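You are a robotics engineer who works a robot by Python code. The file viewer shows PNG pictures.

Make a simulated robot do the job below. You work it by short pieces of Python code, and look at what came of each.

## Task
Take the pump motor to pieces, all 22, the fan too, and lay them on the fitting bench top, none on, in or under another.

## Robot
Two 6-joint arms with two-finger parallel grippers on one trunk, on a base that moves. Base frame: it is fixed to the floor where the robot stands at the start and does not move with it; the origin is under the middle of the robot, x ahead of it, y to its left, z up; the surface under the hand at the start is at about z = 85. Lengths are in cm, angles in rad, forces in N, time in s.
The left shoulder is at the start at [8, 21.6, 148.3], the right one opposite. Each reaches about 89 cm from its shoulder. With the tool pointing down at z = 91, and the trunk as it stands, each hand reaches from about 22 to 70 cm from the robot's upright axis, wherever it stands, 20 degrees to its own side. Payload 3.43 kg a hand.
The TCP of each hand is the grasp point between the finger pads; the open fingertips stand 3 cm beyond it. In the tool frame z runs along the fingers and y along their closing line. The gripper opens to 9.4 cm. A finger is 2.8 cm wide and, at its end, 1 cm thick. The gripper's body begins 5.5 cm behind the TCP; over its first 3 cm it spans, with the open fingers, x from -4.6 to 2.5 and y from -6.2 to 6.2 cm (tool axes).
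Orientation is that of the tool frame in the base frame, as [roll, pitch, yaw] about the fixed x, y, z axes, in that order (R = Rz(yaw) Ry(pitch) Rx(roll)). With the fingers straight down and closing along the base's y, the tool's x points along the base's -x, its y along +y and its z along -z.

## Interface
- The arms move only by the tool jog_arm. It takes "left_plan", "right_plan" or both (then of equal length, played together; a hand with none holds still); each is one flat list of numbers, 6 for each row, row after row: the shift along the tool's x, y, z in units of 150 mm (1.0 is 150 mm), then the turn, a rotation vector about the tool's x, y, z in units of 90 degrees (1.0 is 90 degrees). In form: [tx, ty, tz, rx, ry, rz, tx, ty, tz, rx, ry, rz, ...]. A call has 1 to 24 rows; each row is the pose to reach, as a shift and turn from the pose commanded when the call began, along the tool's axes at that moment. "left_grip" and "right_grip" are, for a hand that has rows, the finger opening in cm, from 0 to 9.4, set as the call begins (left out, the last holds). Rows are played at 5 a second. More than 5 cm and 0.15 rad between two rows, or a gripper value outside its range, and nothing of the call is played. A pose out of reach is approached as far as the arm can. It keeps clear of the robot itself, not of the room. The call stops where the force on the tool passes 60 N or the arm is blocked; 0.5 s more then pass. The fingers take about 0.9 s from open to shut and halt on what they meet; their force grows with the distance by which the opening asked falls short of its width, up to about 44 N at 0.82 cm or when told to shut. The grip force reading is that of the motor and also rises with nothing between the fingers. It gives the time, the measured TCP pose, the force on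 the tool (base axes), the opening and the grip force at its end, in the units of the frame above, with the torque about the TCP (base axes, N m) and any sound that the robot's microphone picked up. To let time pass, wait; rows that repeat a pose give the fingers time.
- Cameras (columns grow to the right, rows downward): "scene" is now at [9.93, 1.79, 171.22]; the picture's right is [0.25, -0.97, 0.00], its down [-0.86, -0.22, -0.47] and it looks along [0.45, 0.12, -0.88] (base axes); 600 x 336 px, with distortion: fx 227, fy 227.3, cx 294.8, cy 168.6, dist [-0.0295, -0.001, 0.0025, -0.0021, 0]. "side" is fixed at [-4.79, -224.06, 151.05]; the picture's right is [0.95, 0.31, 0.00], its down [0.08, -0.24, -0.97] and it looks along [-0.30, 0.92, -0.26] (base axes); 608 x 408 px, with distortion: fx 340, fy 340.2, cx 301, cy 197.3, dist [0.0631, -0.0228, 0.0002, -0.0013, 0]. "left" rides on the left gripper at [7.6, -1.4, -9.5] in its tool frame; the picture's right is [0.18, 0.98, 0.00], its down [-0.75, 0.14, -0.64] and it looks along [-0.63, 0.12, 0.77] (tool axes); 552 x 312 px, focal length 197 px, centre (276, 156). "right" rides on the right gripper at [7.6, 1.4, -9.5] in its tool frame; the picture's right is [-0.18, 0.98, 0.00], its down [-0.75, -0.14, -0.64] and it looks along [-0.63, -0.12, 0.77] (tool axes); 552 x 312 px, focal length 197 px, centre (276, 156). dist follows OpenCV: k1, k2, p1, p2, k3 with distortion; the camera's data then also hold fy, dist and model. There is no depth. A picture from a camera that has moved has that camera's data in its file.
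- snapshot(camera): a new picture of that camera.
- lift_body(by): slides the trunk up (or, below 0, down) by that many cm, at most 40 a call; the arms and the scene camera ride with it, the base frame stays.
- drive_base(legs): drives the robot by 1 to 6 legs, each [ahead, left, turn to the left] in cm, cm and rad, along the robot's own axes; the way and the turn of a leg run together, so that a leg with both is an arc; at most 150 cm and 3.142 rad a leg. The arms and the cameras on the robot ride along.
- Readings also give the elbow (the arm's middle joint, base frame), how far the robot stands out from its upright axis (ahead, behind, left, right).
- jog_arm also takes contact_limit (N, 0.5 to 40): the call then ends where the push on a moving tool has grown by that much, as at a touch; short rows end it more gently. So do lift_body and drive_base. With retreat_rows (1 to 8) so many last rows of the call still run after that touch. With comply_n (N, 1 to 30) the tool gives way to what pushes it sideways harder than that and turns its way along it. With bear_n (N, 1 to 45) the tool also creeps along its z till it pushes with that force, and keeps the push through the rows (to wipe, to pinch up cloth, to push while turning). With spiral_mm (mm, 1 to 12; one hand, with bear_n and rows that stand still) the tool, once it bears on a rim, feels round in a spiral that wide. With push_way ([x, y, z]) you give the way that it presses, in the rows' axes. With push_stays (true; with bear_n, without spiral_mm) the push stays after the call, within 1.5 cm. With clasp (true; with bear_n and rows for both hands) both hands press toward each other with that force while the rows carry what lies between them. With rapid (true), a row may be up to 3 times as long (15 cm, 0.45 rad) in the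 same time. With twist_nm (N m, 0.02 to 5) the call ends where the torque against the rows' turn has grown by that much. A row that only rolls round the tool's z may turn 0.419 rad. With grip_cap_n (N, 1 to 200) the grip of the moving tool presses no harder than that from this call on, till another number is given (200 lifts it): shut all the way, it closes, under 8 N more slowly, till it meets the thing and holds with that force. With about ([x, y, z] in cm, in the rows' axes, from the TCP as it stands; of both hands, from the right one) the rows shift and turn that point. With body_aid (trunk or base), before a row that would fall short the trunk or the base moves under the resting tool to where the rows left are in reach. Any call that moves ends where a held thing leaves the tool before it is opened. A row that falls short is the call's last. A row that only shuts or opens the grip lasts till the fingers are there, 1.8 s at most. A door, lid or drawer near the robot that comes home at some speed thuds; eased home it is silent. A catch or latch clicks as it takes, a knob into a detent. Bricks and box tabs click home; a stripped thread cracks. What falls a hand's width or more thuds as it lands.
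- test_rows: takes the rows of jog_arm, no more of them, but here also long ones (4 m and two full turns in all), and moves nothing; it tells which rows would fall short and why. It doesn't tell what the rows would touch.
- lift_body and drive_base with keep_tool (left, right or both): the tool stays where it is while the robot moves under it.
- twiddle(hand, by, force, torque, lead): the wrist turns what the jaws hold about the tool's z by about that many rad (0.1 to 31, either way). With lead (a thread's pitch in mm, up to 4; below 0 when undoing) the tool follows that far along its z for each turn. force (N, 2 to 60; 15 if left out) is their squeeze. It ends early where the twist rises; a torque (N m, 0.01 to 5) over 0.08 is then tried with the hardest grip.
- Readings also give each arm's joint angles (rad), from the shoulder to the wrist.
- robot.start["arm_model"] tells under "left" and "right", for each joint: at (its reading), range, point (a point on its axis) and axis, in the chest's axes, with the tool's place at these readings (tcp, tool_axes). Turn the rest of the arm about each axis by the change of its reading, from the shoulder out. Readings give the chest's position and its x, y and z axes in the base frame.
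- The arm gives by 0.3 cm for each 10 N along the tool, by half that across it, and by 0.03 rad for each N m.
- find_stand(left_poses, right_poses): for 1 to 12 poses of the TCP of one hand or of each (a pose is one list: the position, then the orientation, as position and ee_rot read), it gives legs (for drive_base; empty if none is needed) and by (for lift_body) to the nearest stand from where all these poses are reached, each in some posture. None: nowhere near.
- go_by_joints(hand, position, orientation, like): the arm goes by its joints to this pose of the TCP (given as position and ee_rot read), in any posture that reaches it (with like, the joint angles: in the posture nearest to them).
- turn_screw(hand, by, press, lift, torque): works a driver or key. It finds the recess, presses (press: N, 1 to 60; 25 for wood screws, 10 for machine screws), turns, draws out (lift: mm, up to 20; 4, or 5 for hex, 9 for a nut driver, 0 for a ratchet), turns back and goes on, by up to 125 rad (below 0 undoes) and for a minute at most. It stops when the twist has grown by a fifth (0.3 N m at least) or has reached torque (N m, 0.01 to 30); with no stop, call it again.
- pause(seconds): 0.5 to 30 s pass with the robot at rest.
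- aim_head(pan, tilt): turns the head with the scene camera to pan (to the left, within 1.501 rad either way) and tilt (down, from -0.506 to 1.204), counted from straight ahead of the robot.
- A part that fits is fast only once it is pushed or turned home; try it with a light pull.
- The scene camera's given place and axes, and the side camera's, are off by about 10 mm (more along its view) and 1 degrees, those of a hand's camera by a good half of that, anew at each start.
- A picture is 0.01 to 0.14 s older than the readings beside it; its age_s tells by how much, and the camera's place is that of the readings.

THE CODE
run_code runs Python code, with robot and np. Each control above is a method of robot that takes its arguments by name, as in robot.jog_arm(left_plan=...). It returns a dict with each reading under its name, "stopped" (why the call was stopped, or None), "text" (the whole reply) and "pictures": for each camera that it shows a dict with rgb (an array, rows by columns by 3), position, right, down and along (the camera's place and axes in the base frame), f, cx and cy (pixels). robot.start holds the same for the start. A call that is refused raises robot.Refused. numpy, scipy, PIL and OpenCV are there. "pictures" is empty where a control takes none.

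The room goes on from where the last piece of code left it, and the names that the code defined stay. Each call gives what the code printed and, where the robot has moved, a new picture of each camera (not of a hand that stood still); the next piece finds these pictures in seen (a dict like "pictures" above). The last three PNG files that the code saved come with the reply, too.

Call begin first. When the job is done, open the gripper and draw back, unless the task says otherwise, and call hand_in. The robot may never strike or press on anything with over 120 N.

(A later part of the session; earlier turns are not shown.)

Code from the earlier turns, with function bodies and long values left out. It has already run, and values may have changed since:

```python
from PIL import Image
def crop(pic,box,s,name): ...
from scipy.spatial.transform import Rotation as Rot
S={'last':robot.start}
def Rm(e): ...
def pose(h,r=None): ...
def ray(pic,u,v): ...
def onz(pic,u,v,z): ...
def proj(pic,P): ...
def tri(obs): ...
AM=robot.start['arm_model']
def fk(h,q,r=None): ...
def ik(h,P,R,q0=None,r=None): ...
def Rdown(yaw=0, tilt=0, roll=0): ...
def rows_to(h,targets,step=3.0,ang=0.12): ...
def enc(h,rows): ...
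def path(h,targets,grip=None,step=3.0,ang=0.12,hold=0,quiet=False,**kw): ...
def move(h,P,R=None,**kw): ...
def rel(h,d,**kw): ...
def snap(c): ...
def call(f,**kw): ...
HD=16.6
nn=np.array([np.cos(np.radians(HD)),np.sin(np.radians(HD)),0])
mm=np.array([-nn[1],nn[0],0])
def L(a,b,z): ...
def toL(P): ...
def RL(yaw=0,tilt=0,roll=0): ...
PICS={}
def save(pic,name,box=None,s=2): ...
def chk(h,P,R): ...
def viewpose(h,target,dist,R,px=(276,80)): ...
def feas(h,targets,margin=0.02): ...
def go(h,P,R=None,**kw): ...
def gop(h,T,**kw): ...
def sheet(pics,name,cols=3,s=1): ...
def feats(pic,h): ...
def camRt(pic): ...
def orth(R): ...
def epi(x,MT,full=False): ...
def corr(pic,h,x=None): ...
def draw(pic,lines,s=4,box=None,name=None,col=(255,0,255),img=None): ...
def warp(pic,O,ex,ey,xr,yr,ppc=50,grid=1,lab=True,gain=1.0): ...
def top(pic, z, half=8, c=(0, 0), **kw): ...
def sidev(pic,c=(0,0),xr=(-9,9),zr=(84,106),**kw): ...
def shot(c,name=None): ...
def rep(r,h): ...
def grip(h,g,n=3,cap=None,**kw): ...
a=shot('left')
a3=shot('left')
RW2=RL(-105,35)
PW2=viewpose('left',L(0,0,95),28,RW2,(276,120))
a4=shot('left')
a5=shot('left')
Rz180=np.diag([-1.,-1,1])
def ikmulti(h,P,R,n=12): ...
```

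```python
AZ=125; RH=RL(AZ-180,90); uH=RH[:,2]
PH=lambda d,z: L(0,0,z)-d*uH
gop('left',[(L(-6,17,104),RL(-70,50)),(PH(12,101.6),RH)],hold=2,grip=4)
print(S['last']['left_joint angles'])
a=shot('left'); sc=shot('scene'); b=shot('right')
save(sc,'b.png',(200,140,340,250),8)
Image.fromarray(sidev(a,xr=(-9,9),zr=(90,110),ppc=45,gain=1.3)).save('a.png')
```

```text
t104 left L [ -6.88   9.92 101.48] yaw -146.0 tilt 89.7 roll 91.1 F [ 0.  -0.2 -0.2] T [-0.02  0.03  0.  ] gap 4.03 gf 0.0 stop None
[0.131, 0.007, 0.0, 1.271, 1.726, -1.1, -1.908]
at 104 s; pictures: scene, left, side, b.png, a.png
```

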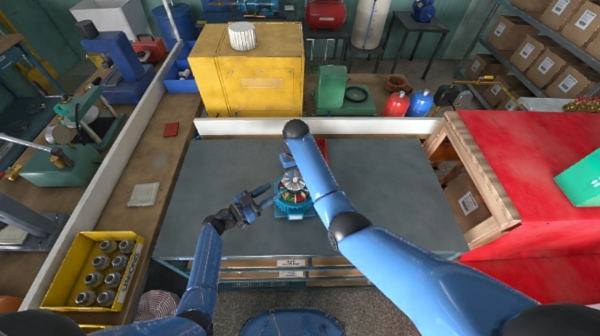

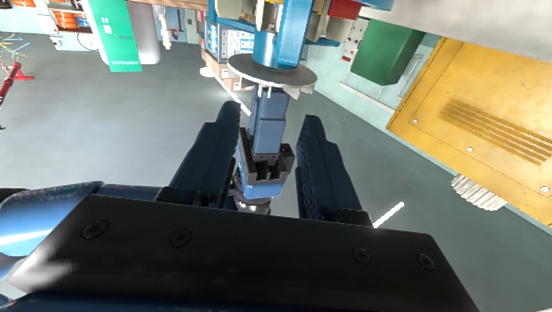

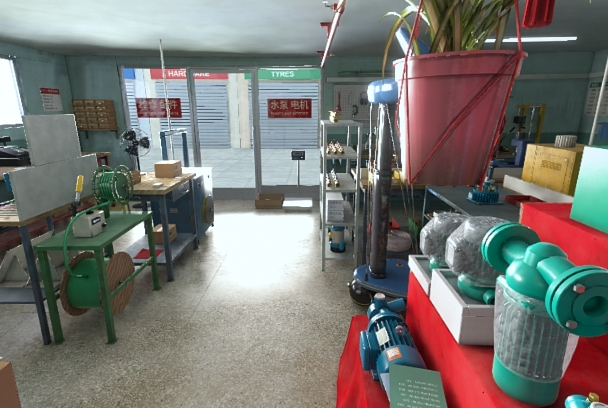

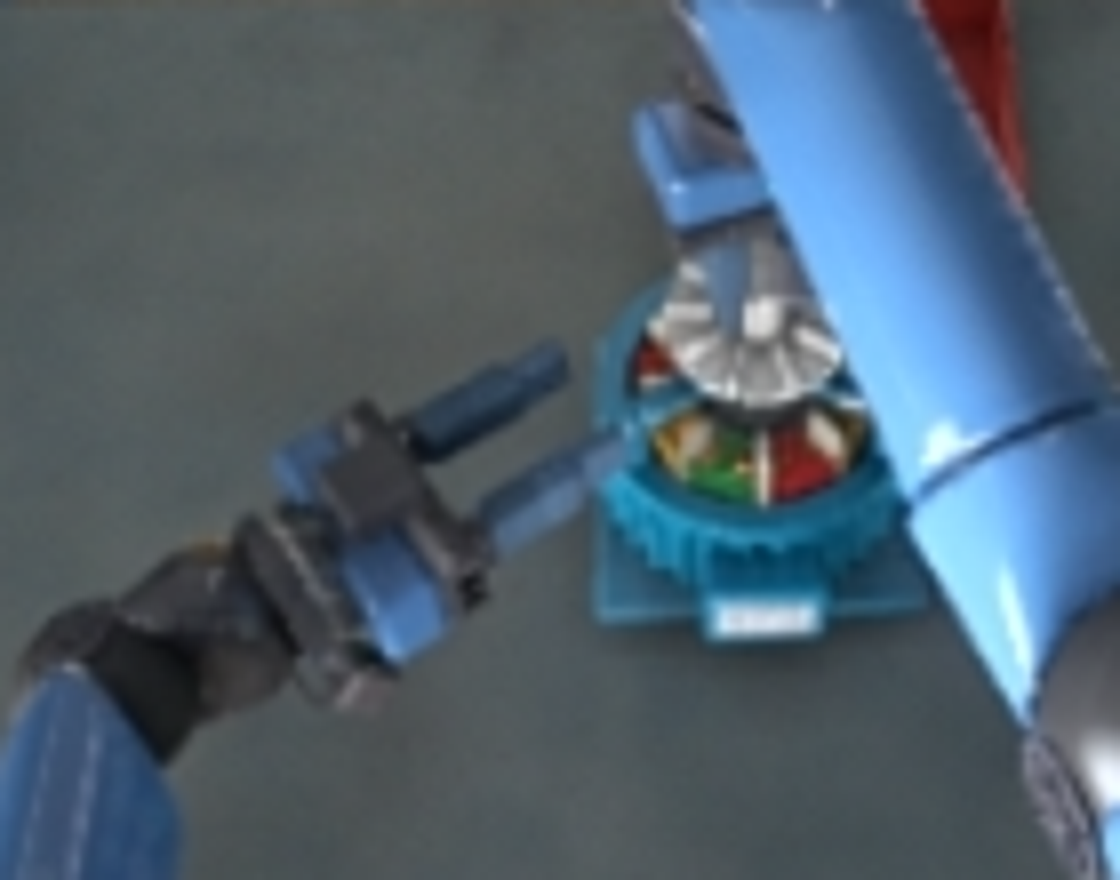

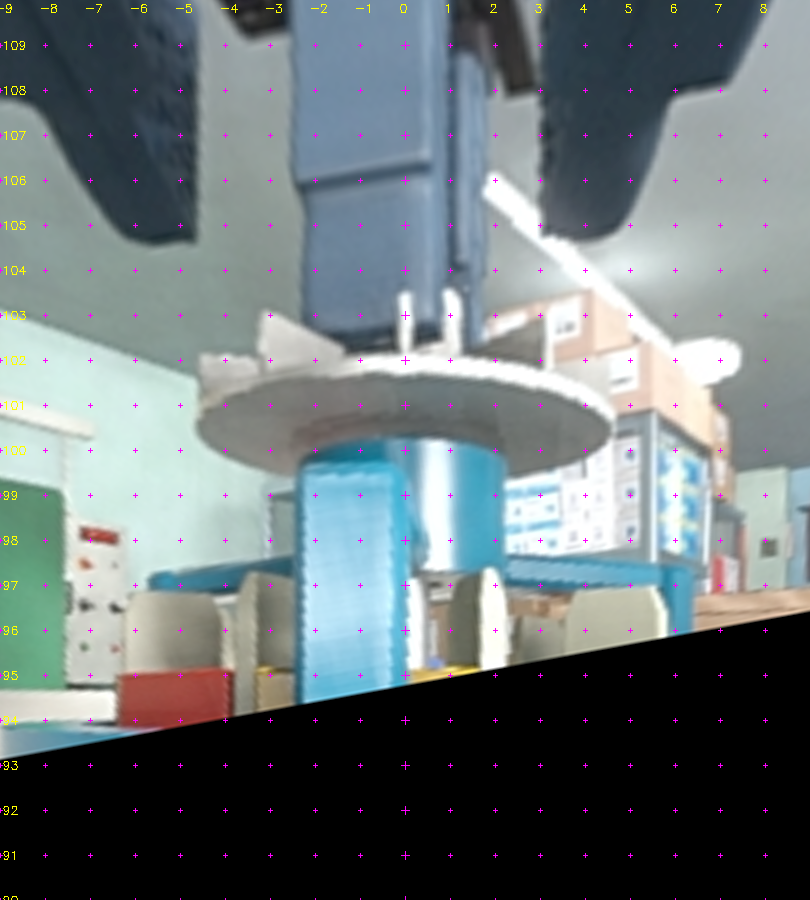

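```python
grip('right',0,n=3,cap=200)
r=move('right',L(0,0,107.0),RL(20,0),step=0.5,hold=2,contact_limit=5)
r=move('right',L(0,0,107.95),RL(20,0),step=0.2,hold=3,contact_limit=3)
a=shot('left')
Image.fromarray(sidev(a,xr=(-9,9),zr=(93,110),ppc=55,gain=1.3)).save('a.png')
save(a,'b.png',(190,130,340,230),7)
```

```text
t104 right L [ -0.06  -0.   104.65] yaw 19.9 tilt -0.1 roll -0.2 F [  0.4   0.9 -10.1] T [ 0.11 -0.03 -0.02] gap 2.27 gf 43.1 stop None
t106 right L [  0.    -0.12 107.14] yaw 19.8 tilt -0.1 roll 0.2 F [ -0.   -0.1 -10.4] T [-0.02 -0.02 -0.04] gap 2.27 gf 42.9 stop None
t108 right L [ -0.02   0.05 107.69] yaw 20.3 tilt 0.1 roll -0.1 F [  0.5   0.1 -10. ] T [ 0.03 -0.01  0.  ] gap 2.27 gf 42.9 stop None
at 108 s; pictures: scene, right, left, side, a.png, b.png
```

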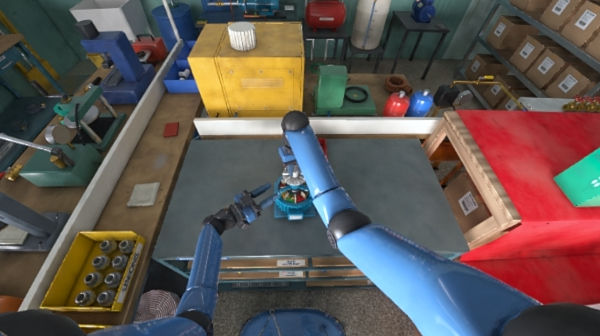

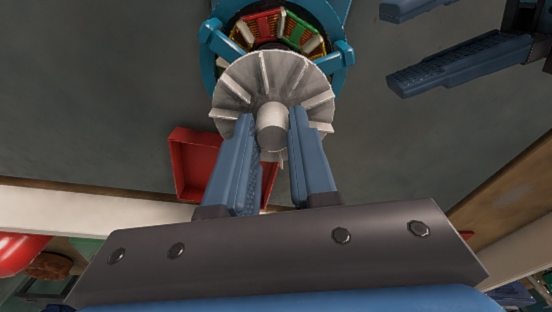

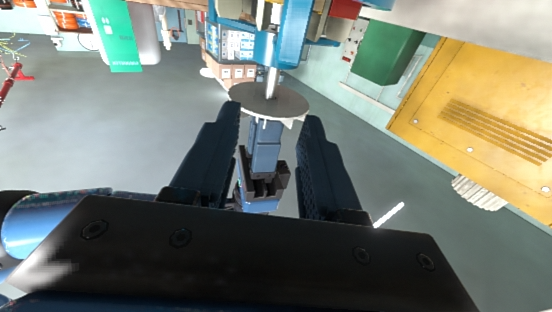

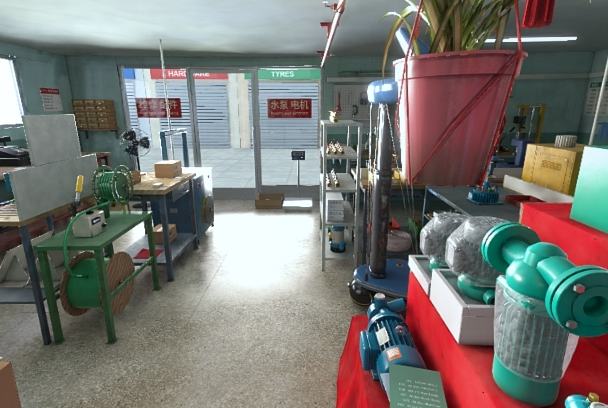

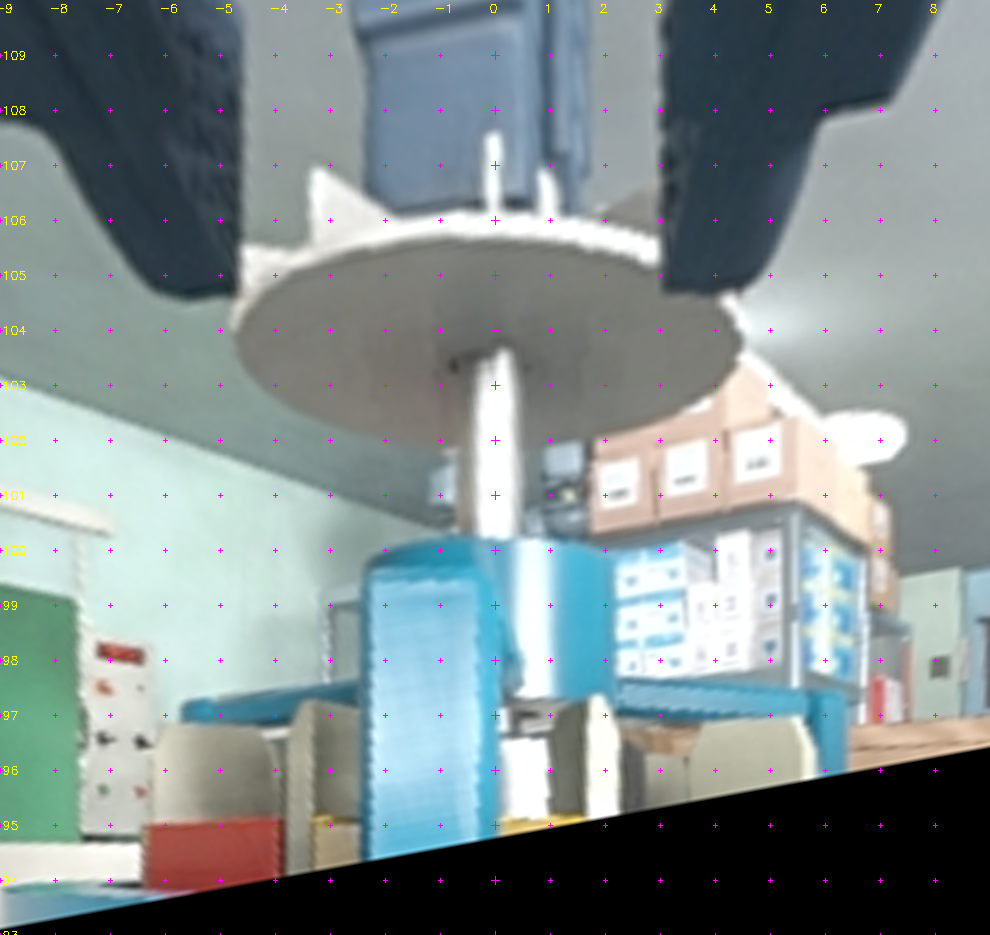

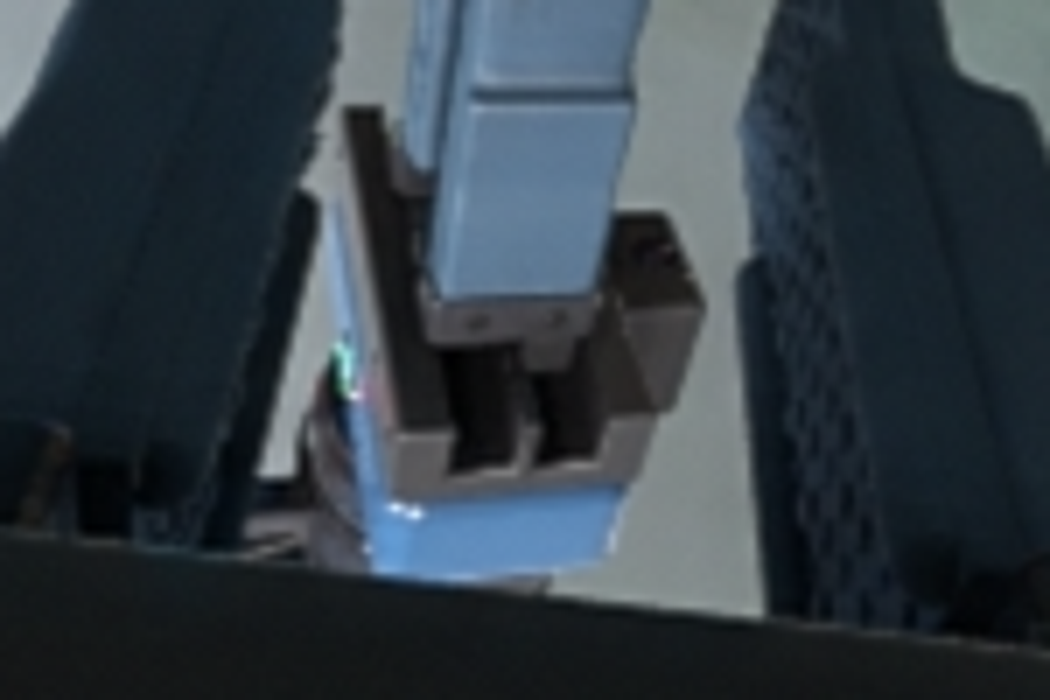

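```python
r=go('left',PH(8.5,101.5),RH,hold=2,step=1,contact_limit=3,grip=3.2)
r=go('left',PH(5,101.5),RH,hold=2,step=0.5,contact_limit=3)
if not r['stopped']: r=go('left',PH(1.6,101.5),RH,hold=2,step=0.5,contact_limit=3)
a=shot('left'); print(toL(a['tcp'][0]))
draw(a,[[L(0,0,99.6),L(0,0,103.4)],[a['tcp'][0]+1.6*a['tcp'][1][:,2]]],5,(150,0,400,200),'a.png')
rep(S['last'],'right')
```

```text
t110 left L [ -4.91   7.02 101.58] yaw 105.8 tilt 89.8 roll -161.2 F [ 0.4 -0.  -0. ] T [0.02 0.01 0.  ] gap 3.17 gf 0.0 stop None
t112 left L [ -2.92   3.99 101.62] yaw 104.8 tilt 89.7 roll -159.7 F [-0.2 -0.1 -0.1] T [ 0.03  0.   -0.02] gap 3.17 gf 0.2 stop None
t114 left L [ -0.86   1.33 101.34] yaw -88.1 tilt 89.7 roll 33.2 F [ 0.4 -0.  -0.3] T [ 0.   -0.03 -0.02] gap 3.17 gf 0.0 stop None
[ -0.81   1.37 101.36]
t114 right L [ -0.02   0.05 107.7 ] yaw 20.3 tilt 0.1 roll -0.1 F [ -0.5  -0.3 -10.1] T [-0.02  0.02  0.  ] gap 2.27 gf 43.0 stop None
at 114 s; pictures: scene, left, side, a.png
```

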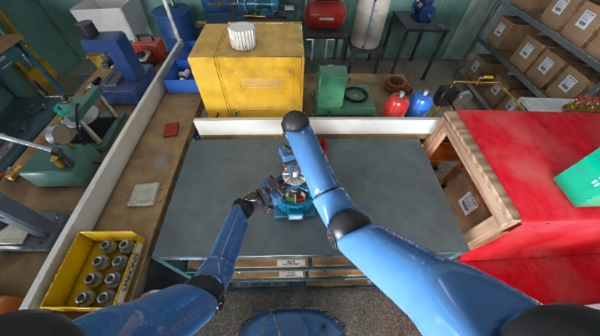

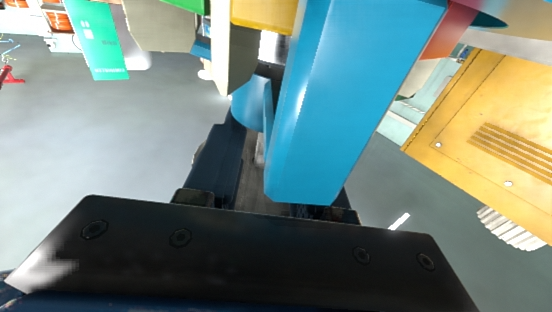

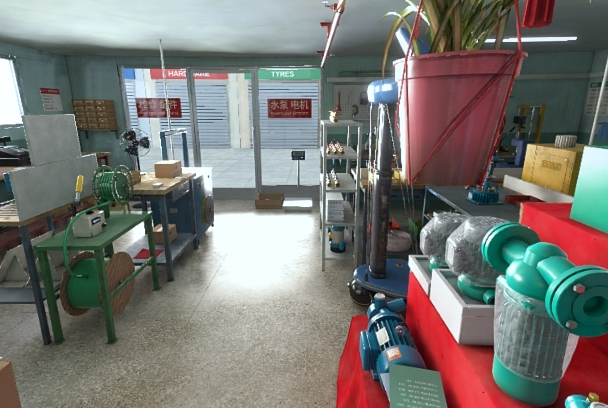

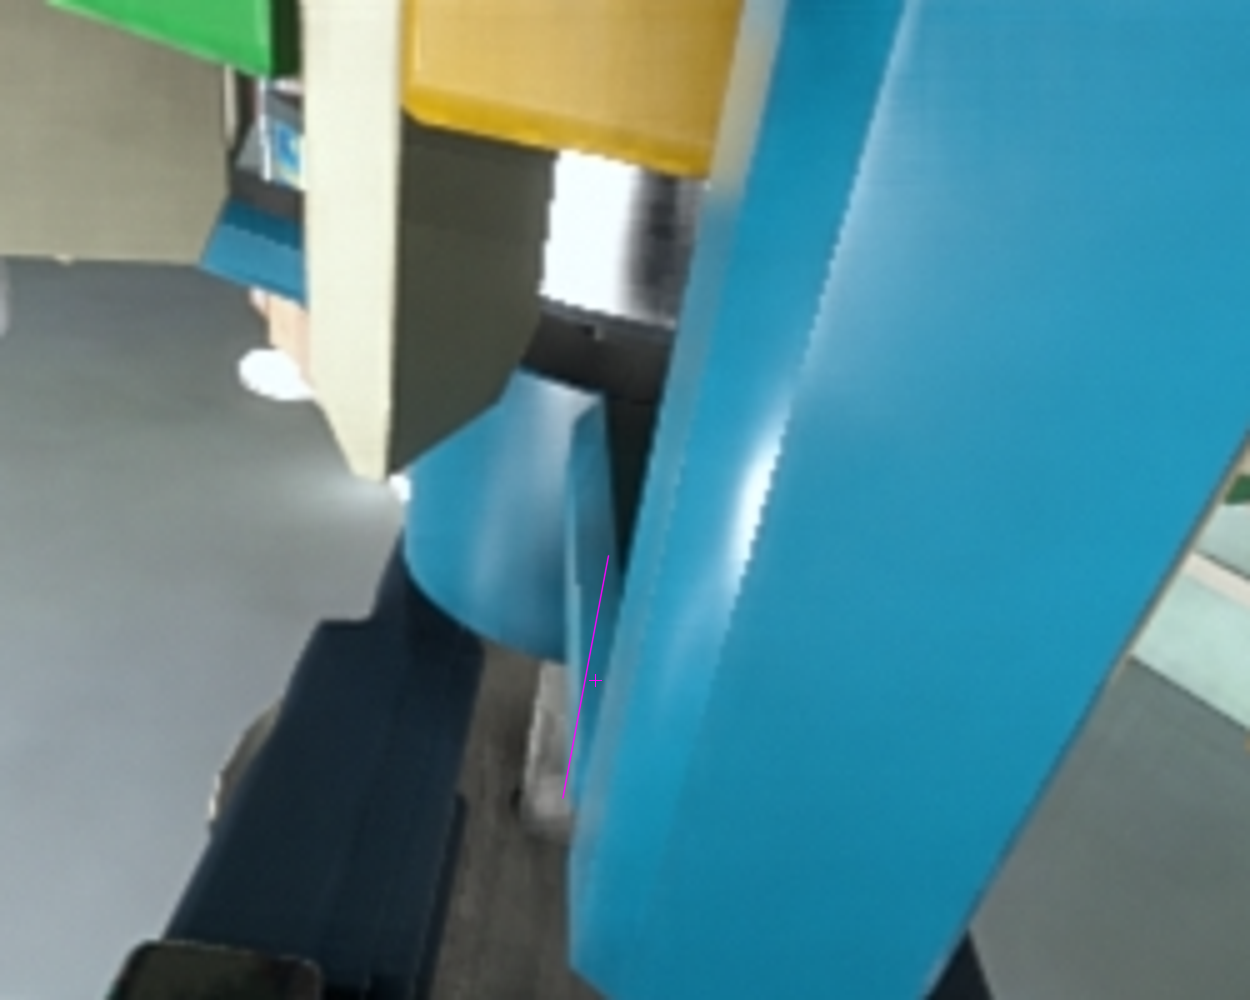

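```python
r=rel('left',-0.1*pose('left')[1][:,1]+np.array([0,0,0.1]),hold=1,quiet=True)
r=grip('left',0,n=6,cap=200); rep(r,'right')
for i in range(4):
    r=rel('right',[0,0,0.25],step=0.25,hold=3,contact_limit=12); rep(r,'left')
    if r['stopped'] or abs(r['right_contact_force'][2])<4: break
```

```text
t116 left L [ -0.93   1.39 101.43] yaw -92.0 tilt 89.6 roll 37.0 F [-0.4 -0.4  0.3] T [ 0.02 -0.05 -0.04] gap 1.1 gf 43.5 stop None
t116 right L [ -0.01   0.06 107.69] yaw 20.3 tilt 0.2 roll -0.1 F [  0.3   0.4 -10.4] T [-0.01  0.    0.  ] gap 2.27 gf 42.7 stop None
t118 right L [ -0.05   0.07 108.44] yaw 20.3 tilt 0.2 roll -0.1 F [-0.3 -0.  -0.1] T [-0.03 -0.03  0.  ] gap 2.27 gf 43.5 stop None
   >> heard: pop
t118 left L [ -1.05   1.37 101.21] yaw -57.3 tilt 89.4 roll 2.5 F [ 0.2  0.1 -3.6] T [0.13 0.08 0.02] gap 1.1 gf 44.2 stop None
   >> heard: pop
at 118 s; pictures: scene, right, left, side
```

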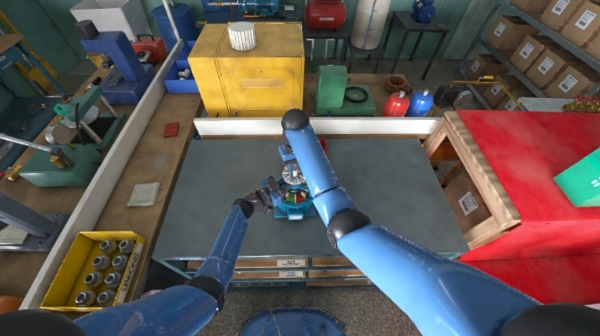

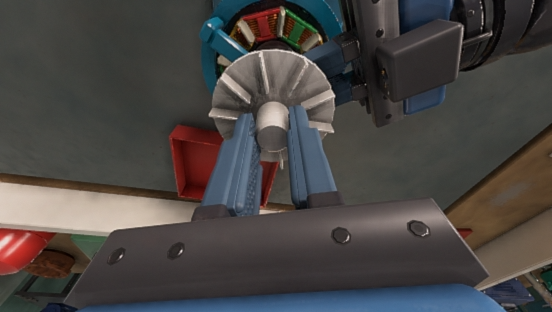

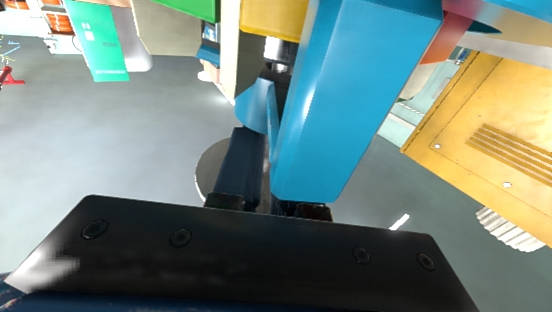

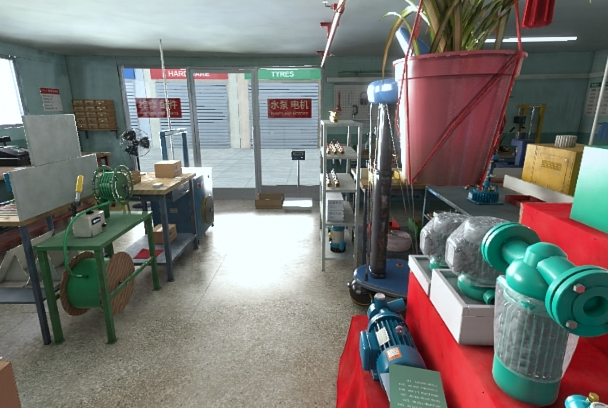

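```python
r=rel('left',[0,0,0.2],hold=2)
r=move('right',L(0,0,112.2),RL(20,0),step=0.5,hold=2,contact_limit=5); rep(r,'left')
a=shot('left'); sc=shot('scene'); save(sc,'b.png',(240,140,340,230),9)
print(feas('right',[(L(4,-14,112.2),RL(10,0))]))
```

```text
t118 left L [ -1.06   1.34 101.47] yaw -62.2 tilt 89.4 roll 7.4 F [-0.3 -0.2 -3.9] T [0.16 0.04 0.  ] gap 1.1 gf 43.9 stop None
t120 right L [ -0.1    0.09 112.28] yaw 19.9 tilt 0.1 roll 0.2 F [ 0.6  0.2 -0.2] T [-0.05 -0.    0.  ] gap 2.27 gf 42.7 stop None
t120 left L [ -1.03   1.34 101.48] yaw -60.3 tilt 89.5 roll 5.5 F [-0.2 -0.2 -3.8] T [0.15 0.08 0.05] gap 1.1 gf 44.2 stop None
True
at 120 s; pictures: scene, right, left, side, b.png
```

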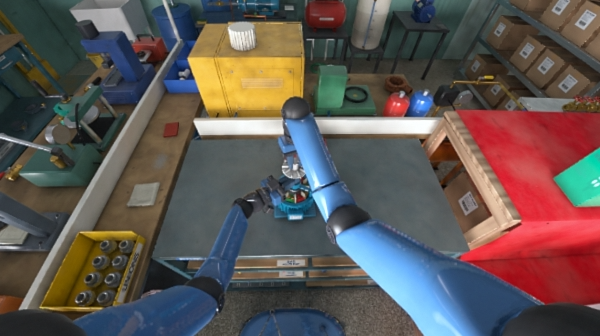

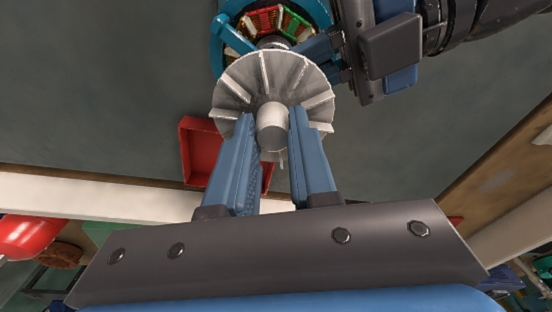

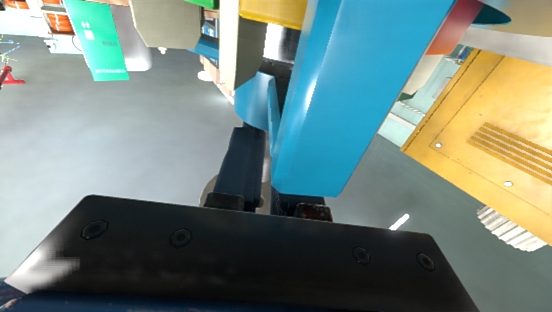

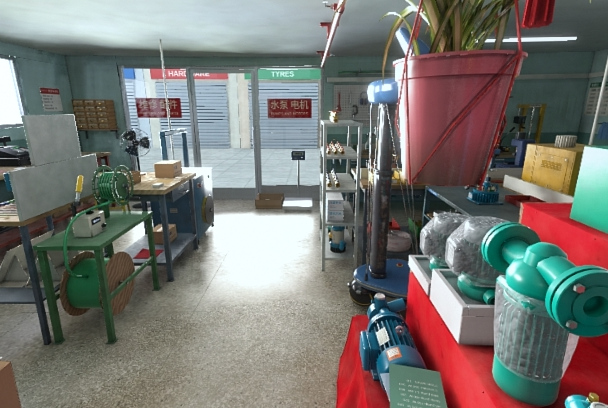

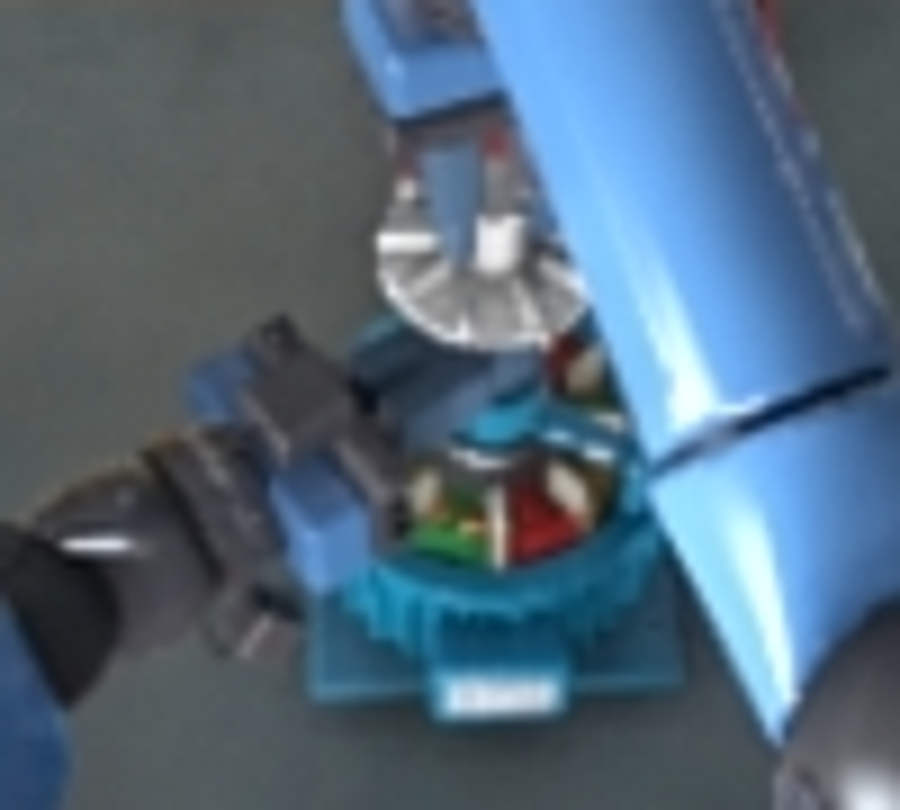

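```python
r=gop('right',[(L(4,-14,112.2),RL(10,0)),(L(-2,-34,108),RL(-10,0)),(L(-10,-50,98),RL(-30,0)),(L(-10,-50,91.2),RL(-30,0))],hold=1)
r=move('right',L(-10,-50,88.8),RL(-30,0),step=0.3,contact_limit=2.5); rep(r,'left')
```

```text
t126 right L [ -9.72 -50.3   91.31] yaw -29.9 tilt -0.1 roll -0.2 F [ 0.4  0.3 -0.5] T [-0.01 -0.01  0.01] gap 2.27 gf 43.6 stop None
t128 right L [ -9.9  -49.95  89.88] yaw -29.9 tilt -0.1 roll -0.2 F [ 0.  -0.2  0.1] T [-0.01  0.01  0.02] gap 2.27 gf 43.5 stop stopped in row 8 (right hand): the force on the tool changed by as much as was asked; the commanded pose now lies on the row's line, as far along as the tool got
   >> stopped in row 8 (right hand): the force on the tool changed by as much as was asked; the commanded pose now lies on the row's line, as far along as the tool got
t128 left L [ -1.04   1.26 101.21] yaw -53.8 tilt 89.2 roll -0.9 F [-0.4 -0.8 -4. ] T [ 0.13  0.12 -0.01] gap 1.1 gf 44.7 stop stopped in row 8 (right hand): the force on the tool changed by as much as was asked; the commanded pose now lies on the row's line, as far along as the tool got
   >> stopped in row 8 (right hand): the force on the tool changed by as much as was asked; the commanded pose now lies on the row's line, as far along as the tool got
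at 128 s; pictures: scene, right, left, side
```

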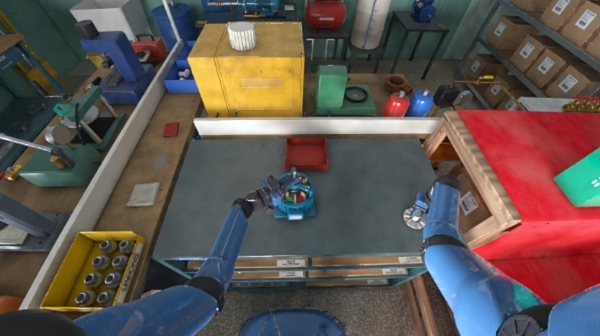

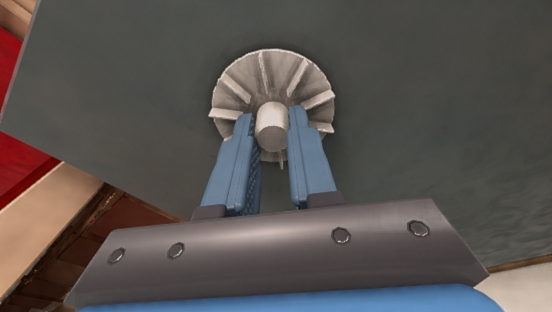

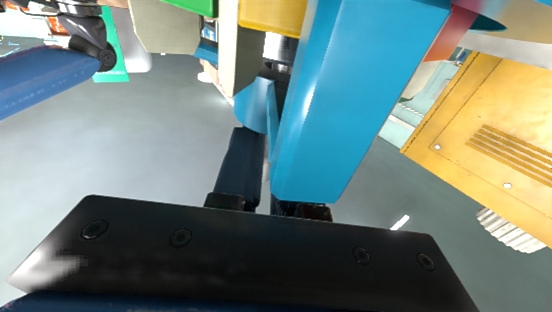

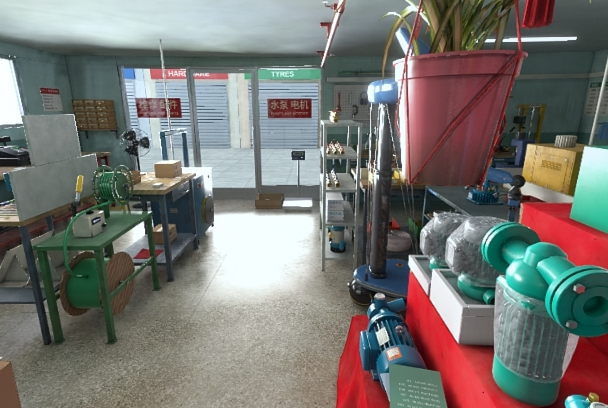

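```python
def rep(r,h):
    P,R=pose(h,r); F=np.array(r.get(h+'_mean force',r[h+'_contact_force'])); T=np.array(r[h+'_ft_torque'])
    e=Rot.from_matrix(R@np.diag([-1.,1,-1])).as_euler('xyz',degrees=True)
    st=r['stopped']
    if st: st=st.replace('the force on the tool changed by as much as was asked; the commanded pose now lies on the row\'s line, as far along as the tool got','TOUCH')
    print(f"t{r['t']:.0f} {h} L",toL(P),f'yaw {(e[2]-HD+180)%360-180:.1f} tilt {-e[1]:.1f} roll {e[0]:.1f}','F',np.round([F@nn,F@mm,F[2]],1),'T',np.round([T@nn,T@mm,T[2]],2),'gap',r[h+'_finger_gap'],'gf',r[h+'_grip_force'],st or '')
    for l in r['text'].split('\n'):
        k=l.split(':')[0]
        if k not in robot.start and l.strip() and 'mean force' not in k and 'allow a turn' not in k and l!=r['stopped']: print('   >>',l)
r=rel('right',[0,0,-0.2],hold=2)
grip('right',4.5,n=3)
r=rel('right',[0,0,6],hold=1); f1=shot('right')
r=gop('right',[(L(-2,-34,108),RL(-10,0)),(L(4,-14,112.2),RL(10,0)),(L(0,0,112),RL(35,0))],hold=2); rep(r,'left')
b=shot('right'); sheet([top(f1,85,8,c=(-10,-50)),top(b,106,8,gain=1.4)],'a.png',2)
Image.fromarray(sidev(b,xr=(-6,6),zr=(90,110),ppc=40,gain=1.4)).save('b.png')
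```

```text
t128 right L [-10.04 -49.81  89.67] yaw -29.9 tilt -0.1 roll -0.2 F [-0.   0.2  0. ] T [ 0.   -0.03 -0.01] gap 2.27 gf 43.1 
t130 right L [ -9.96 -50.02  89.51] yaw -30.0 tilt 0.1 roll -0.1 F [-0.  -0.2 -0.1] T [-0.02 -0.03  0.  ] gap 4.46 gf 0.1 
t131 right L [-10.01 -49.89  95.38] yaw -29.9 tilt 0.2 roll -0.1 F [-0.2  0.6  0.7] T [ 0.01  0.02 -0.01] gap 4.46 gf 0.0 
t136 right L [  0.21  -0.3  112.22] yaw 34.6 tilt -0.1 roll 0.1 F [0.5 0.3 0.1] T [0.01 0.02 0.02] gap 4.46 gf 0.1 
t136 left L [ -1.05   1.24 101.21] yaw -54.7 tilt 89.1 roll -0.1 F [-0.   0.1 -3.8] T [0.12 0.09 0.  ] gap 1.1 gf 43.9
at 136 s; pictures: scene, right, side, a.png, b.png
```

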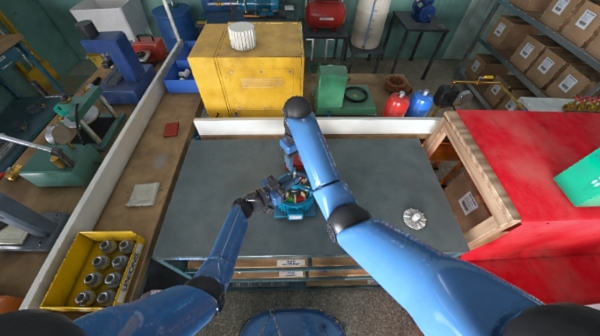

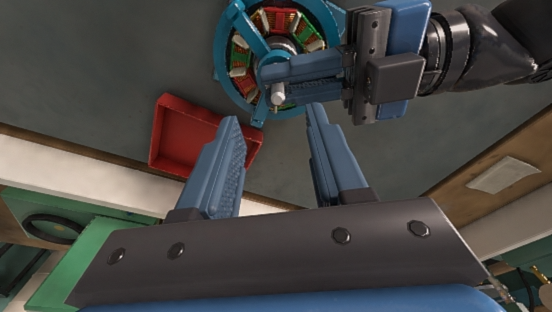

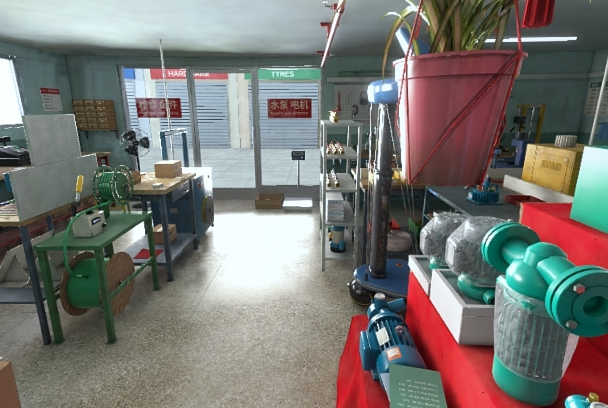

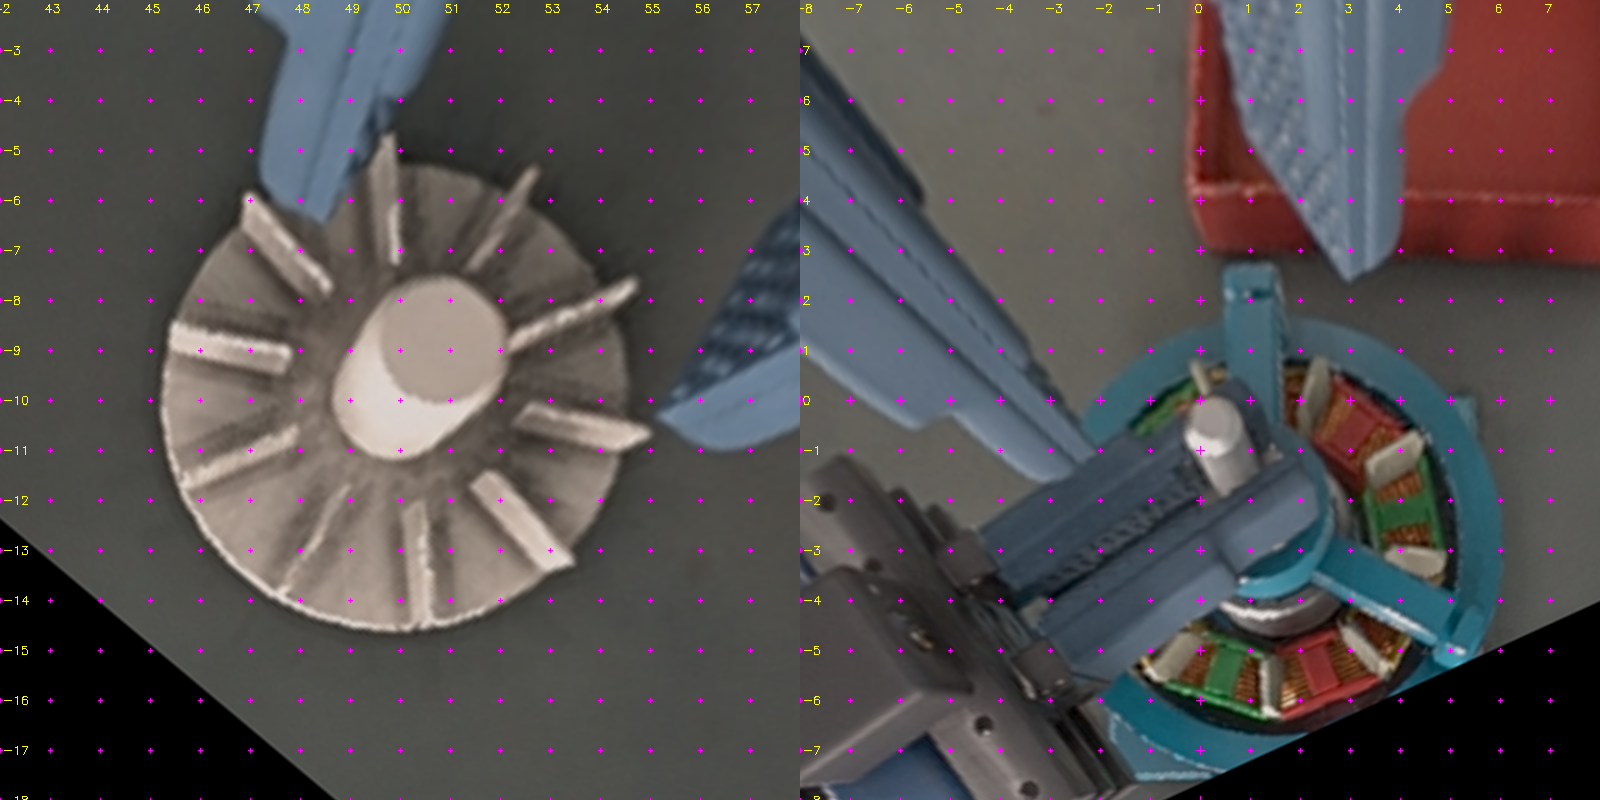

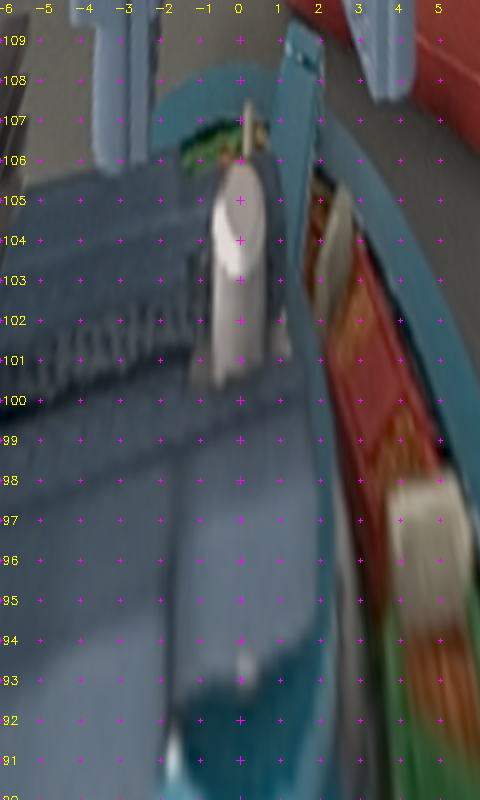

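```python
go('right',L(-0.05,0.05,108.6),RL(35,0),hold=2,grip=3.2)
r=go('right',L(-0.05,0.05,106.0),RL(35,0),hold=2,step=0.5,contact_limit=3)
b=shot('right'); print(toL(b['tcp'][0]))
Image.fromarray(top(b,105,4,ppc=80,gain=1.4)).save('a.png')
```

```text
t137 right L [ -0.16   0.08 108.66] yaw 35.1 tilt 0.1 roll -0.1 F [ 0.2  0.3 -0. ] T [ 0.01 -0.01  0.01] gap 3.17 gf 0.2 
t139 right L [  0.06   0.34 105.81] yaw 35.1 tilt 0.1 roll -0.1 F [ 0.4 -0.3  0.4] T [ 0.01 -0.01 -0.02] gap 3.17 gf 0.1 
[  0.06   0.25 105.87]
at 139 s; pictures: scene, right, side, a.png
```

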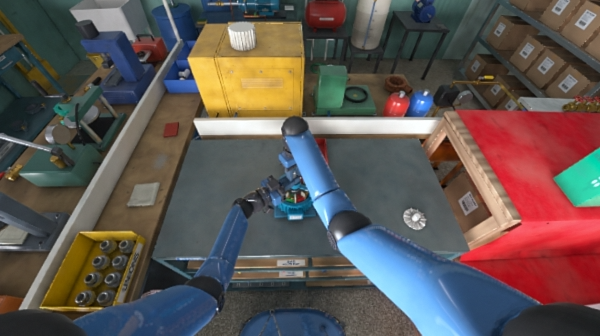

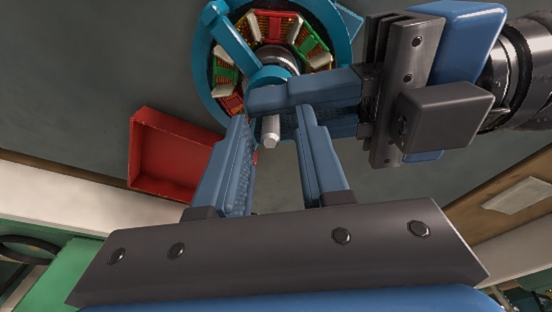

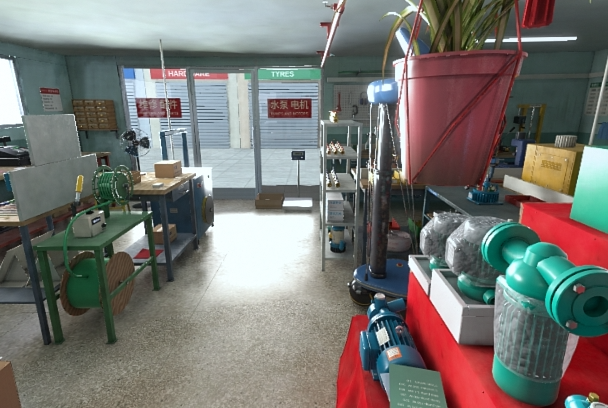

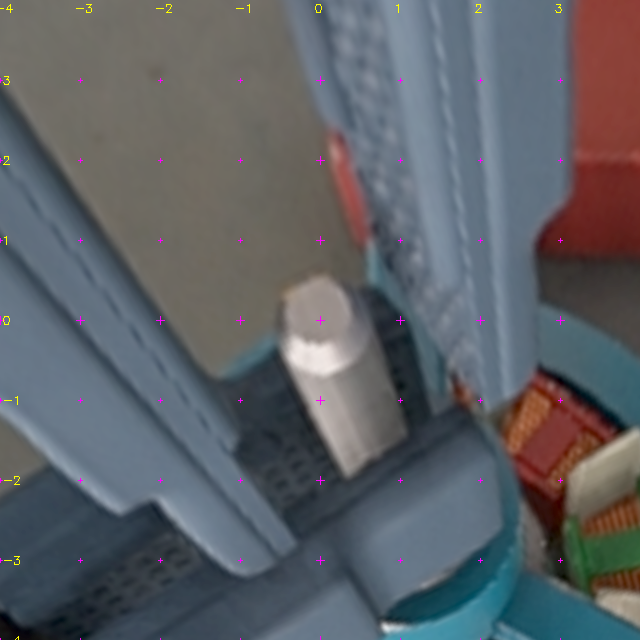

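```python
def est(h):
    return shot(h)['tcp']
def fine(h,P,R,tol=0.09,n=3,**kw):
    for i in range(n):
        Pe,Re=est(h); d=np.array(P)-Pe; rv=Rot.from_matrix(Re.T@R).as_rotvec()
        if np.linalg.norm(d)<tol and np.linalg.norm(rv)<0.008: break
        row=list(Re.T@d/15)+list(rv/(np.pi/2))
        r=robot.jog_arm(**{h+'_plan':[float(v) for v in row]*2},**kw); S['last']=r
        if r['stopped']: rep(r,h); break
    else: Pe,Re=est(h); d=np.array(P)-Pe
    return np.round([d@nn,d@mm,d[2]],2)
print(fine('right',L(0.05,0.0,105.85),RL(35,0)))
r=grip('right',0,n=6,cap=200); rep(r,'left')
if 0.9<r['right_finger_gap']<1.4:
    r=grip('left',3.2,n=4); rep(r,'right')
    r=go('left',PH(12,101.5),RH,step=1.0,contact_limit=4); rep(r,'right')
```

```text
[ 0.01  0.   -0.  ]
t141 right L [ -0.03  -0.01 105.8 ] yaw 35.1 tilt 0.1 roll 0.0 F [-0.6  0.6  0.1] T [0.02 0.07 0.03] gap 1.14 gf 44.0 
t141 left L [ -1.03   1.27 101.22] yaw -52.8 tilt 89.1 roll -1.9 F [ 0.4 -0.7 -4. ] T [0.14 0.11 0.  ] gap 1.1 gf 44.1 
t143 left L [ -0.67   1.37 101.33] yaw -53.8 tilt 88.9 roll -0.9 F [ 2.9  2.1 -7. ] T [ 0.02 -0.01 -0.02] gap 3.17 gf 0.0 
t143 right L [ -0.1   -0.07 105.64] yaw 35.2 tilt -0.3 roll 0.3 F [-1.8 -1.4 -0. ] T [0.03 0.16 0.08] gap 1.14 gf 44.1 
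t144 left L [ -0.94   1.38 101.32] yaw -57.0 tilt 89.0 roll 2.2 F [-0.8  1.5 -6.4] T [ 0.11 -0.08 -0.01] gap 3.22 gf 0.1 stopped in row 1 (left hand): the force on the tool changed by as much as was asked (hand on the other arm); the commanded pose now lies on the row's line, as far along as the tool got
t144 right L [ -0.14   0.04 105.66] yaw 35.2 tilt -0.3 roll 0.3 F [ 1.7  0.  -0.3] T [ 0.04  0.03 -0.02] gap 1.14 gf 43.8 stopped in row 1 (left hand): the force on the tool changed by as much as was asked (hand on the other arm); the commanded pose now lies on the row's line, as far along as the tool got
at 144 s; pictures: scene, right, left, side
```

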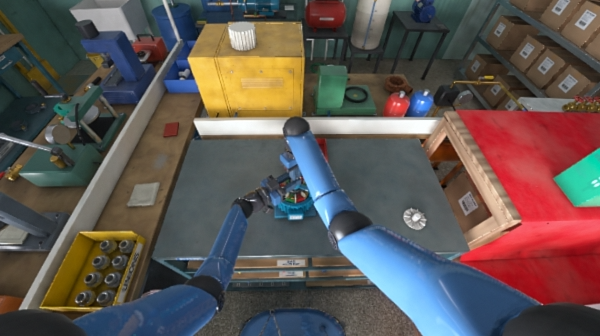

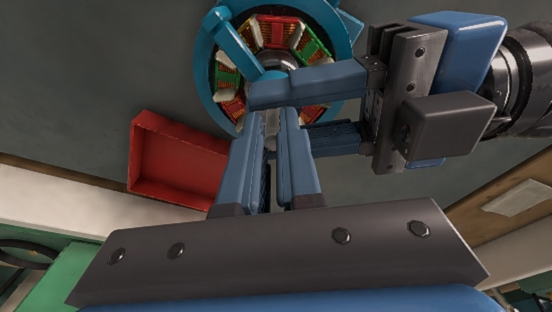

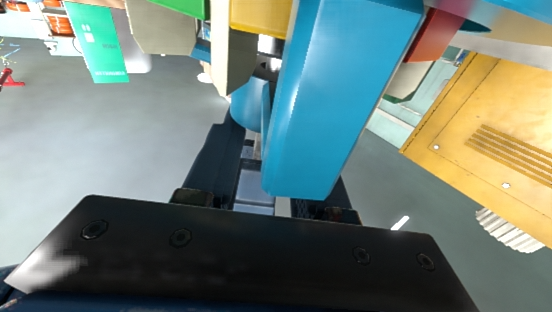

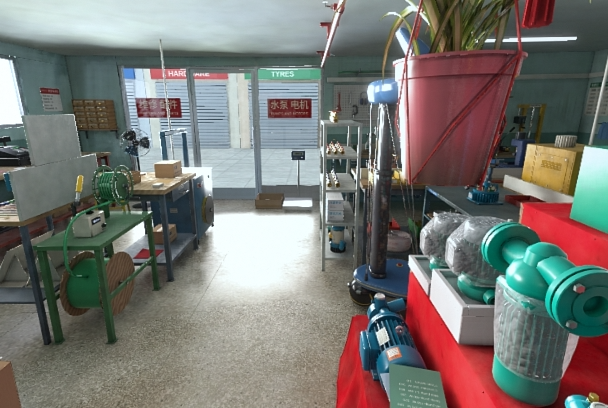

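```python
r=rel('right',[0,0,0.4],hold=3,contact_limit=15); rep(r,'left')
if abs(r['left_contact_force'][2])<1.5:
    r=move('left',pose('left')[0]-10.5*uH,RH,step=1.0,contact_limit=4); rep(r,'right')
```

```text
t145 right L [ -0.12  -0.05 105.68] yaw 35.1 tilt -0.2 roll 0.3 F [ 2.8  0.3 -5.1] T [ 0.01 -0.21 -0.01] gap 1.14 gf 43.7 
t145 left L [ -0.93   1.3  101.31] yaw -68.7 tilt 89.6 roll 13.7 F [ 0.1  0.5 -0.5] T [-0.01 -0.01 -0.01] gap 3.22 gf 0.1 
t150 left L [ -7.03   9.83 101.53] yaw -65.0 tilt 89.6 roll 10.1 F [ 0.2 -0.8  0.1] T [-0.02 -0.04 -0.01] gap 3.22 gf 0.1 
t150 right L [ -0.13  -0.04 105.68] yaw 35.1 tilt -0.2 roll 0.3 F [ 3.8  0.8 -6.3] T [-0.01 -0.23 -0.01] gap 1.14 gf 44.8
at 150 s; pictures: scene, left, side
```

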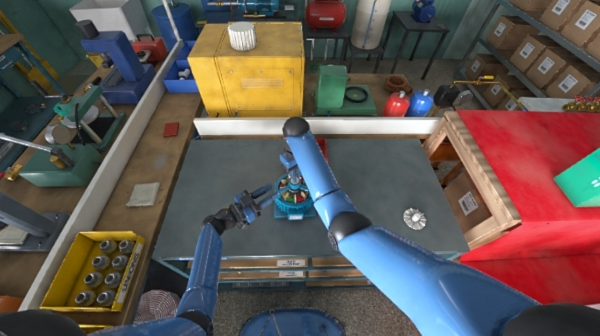

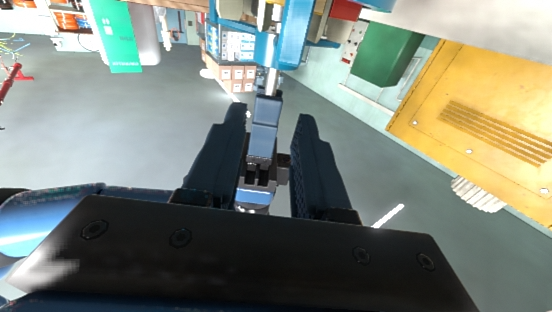

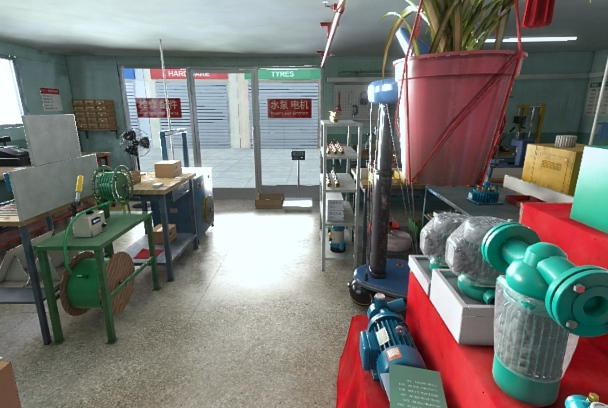

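```python
gop('left',[(L(-6,17,104),RL(-70,50)),(PW2,RW2)],hold=1,grip=9.4)
r=rel('right',0.1*nn+0.02*mm,hold=3)
for i in range(4):
    r=rel('right',[0,0,-0.7],step=0.35,hold=3,contact_limit=6)
    if r['stopped']: break
a=shot('left'); Image.fromarray(sidev(a,xr=(-7,7),zr=(90,106),ppc=60,gain=1.4)).save('a.png')
```

```text
t153 left L [  2.33  13.17 103.76] yaw -104.9 tilt 35.3 roll 0.2 F [ 0.2 -0.1  0.6] T [-0.01  0.    0.  ] gap 9.41 gf 0.0 
t154 right L [ -0.09  -0.05 105.7 ] yaw 35.2 tilt -0.3 roll 0.4 F [ 0.5  0.2 -6.1] T [ 0.01 -0.06 -0.01] gap 1.14 gf 43.9 
t156 right L [ -0.21  -0.06 105.1 ] yaw 35.2 tilt -0.5 roll 0.4 F [ 0.4  0.  -4. ] T [ 0.04 -0.03 -0.01] gap 1.14 gf 43.7 
t157 right L [  0.02  -0.1  104.38] yaw 35.2 tilt -0.5 roll 0.4 F [-0.1  0.  -3.7] T [0.02 0.   0.  ] gap 1.14 gf 44.1 
t158 right L [ -0.03  -0.02 103.65] yaw 35.2 tilt -0.3 roll 0.5 F [ 0.3  0.1 -3.8] T [0.03 0.05 0.01] gap 1.14 gf 44.1 
t160 right L [ -0.01  -0.09 102.91] yaw 35.2 tilt -0.5 roll 0.5 F [ 0.4  0.1 -3.7] T [-0.01 -0.01  0.  ] gap 1.14 gf 44.1
at 160 s; pictures: scene, right, left, side, a.png
```

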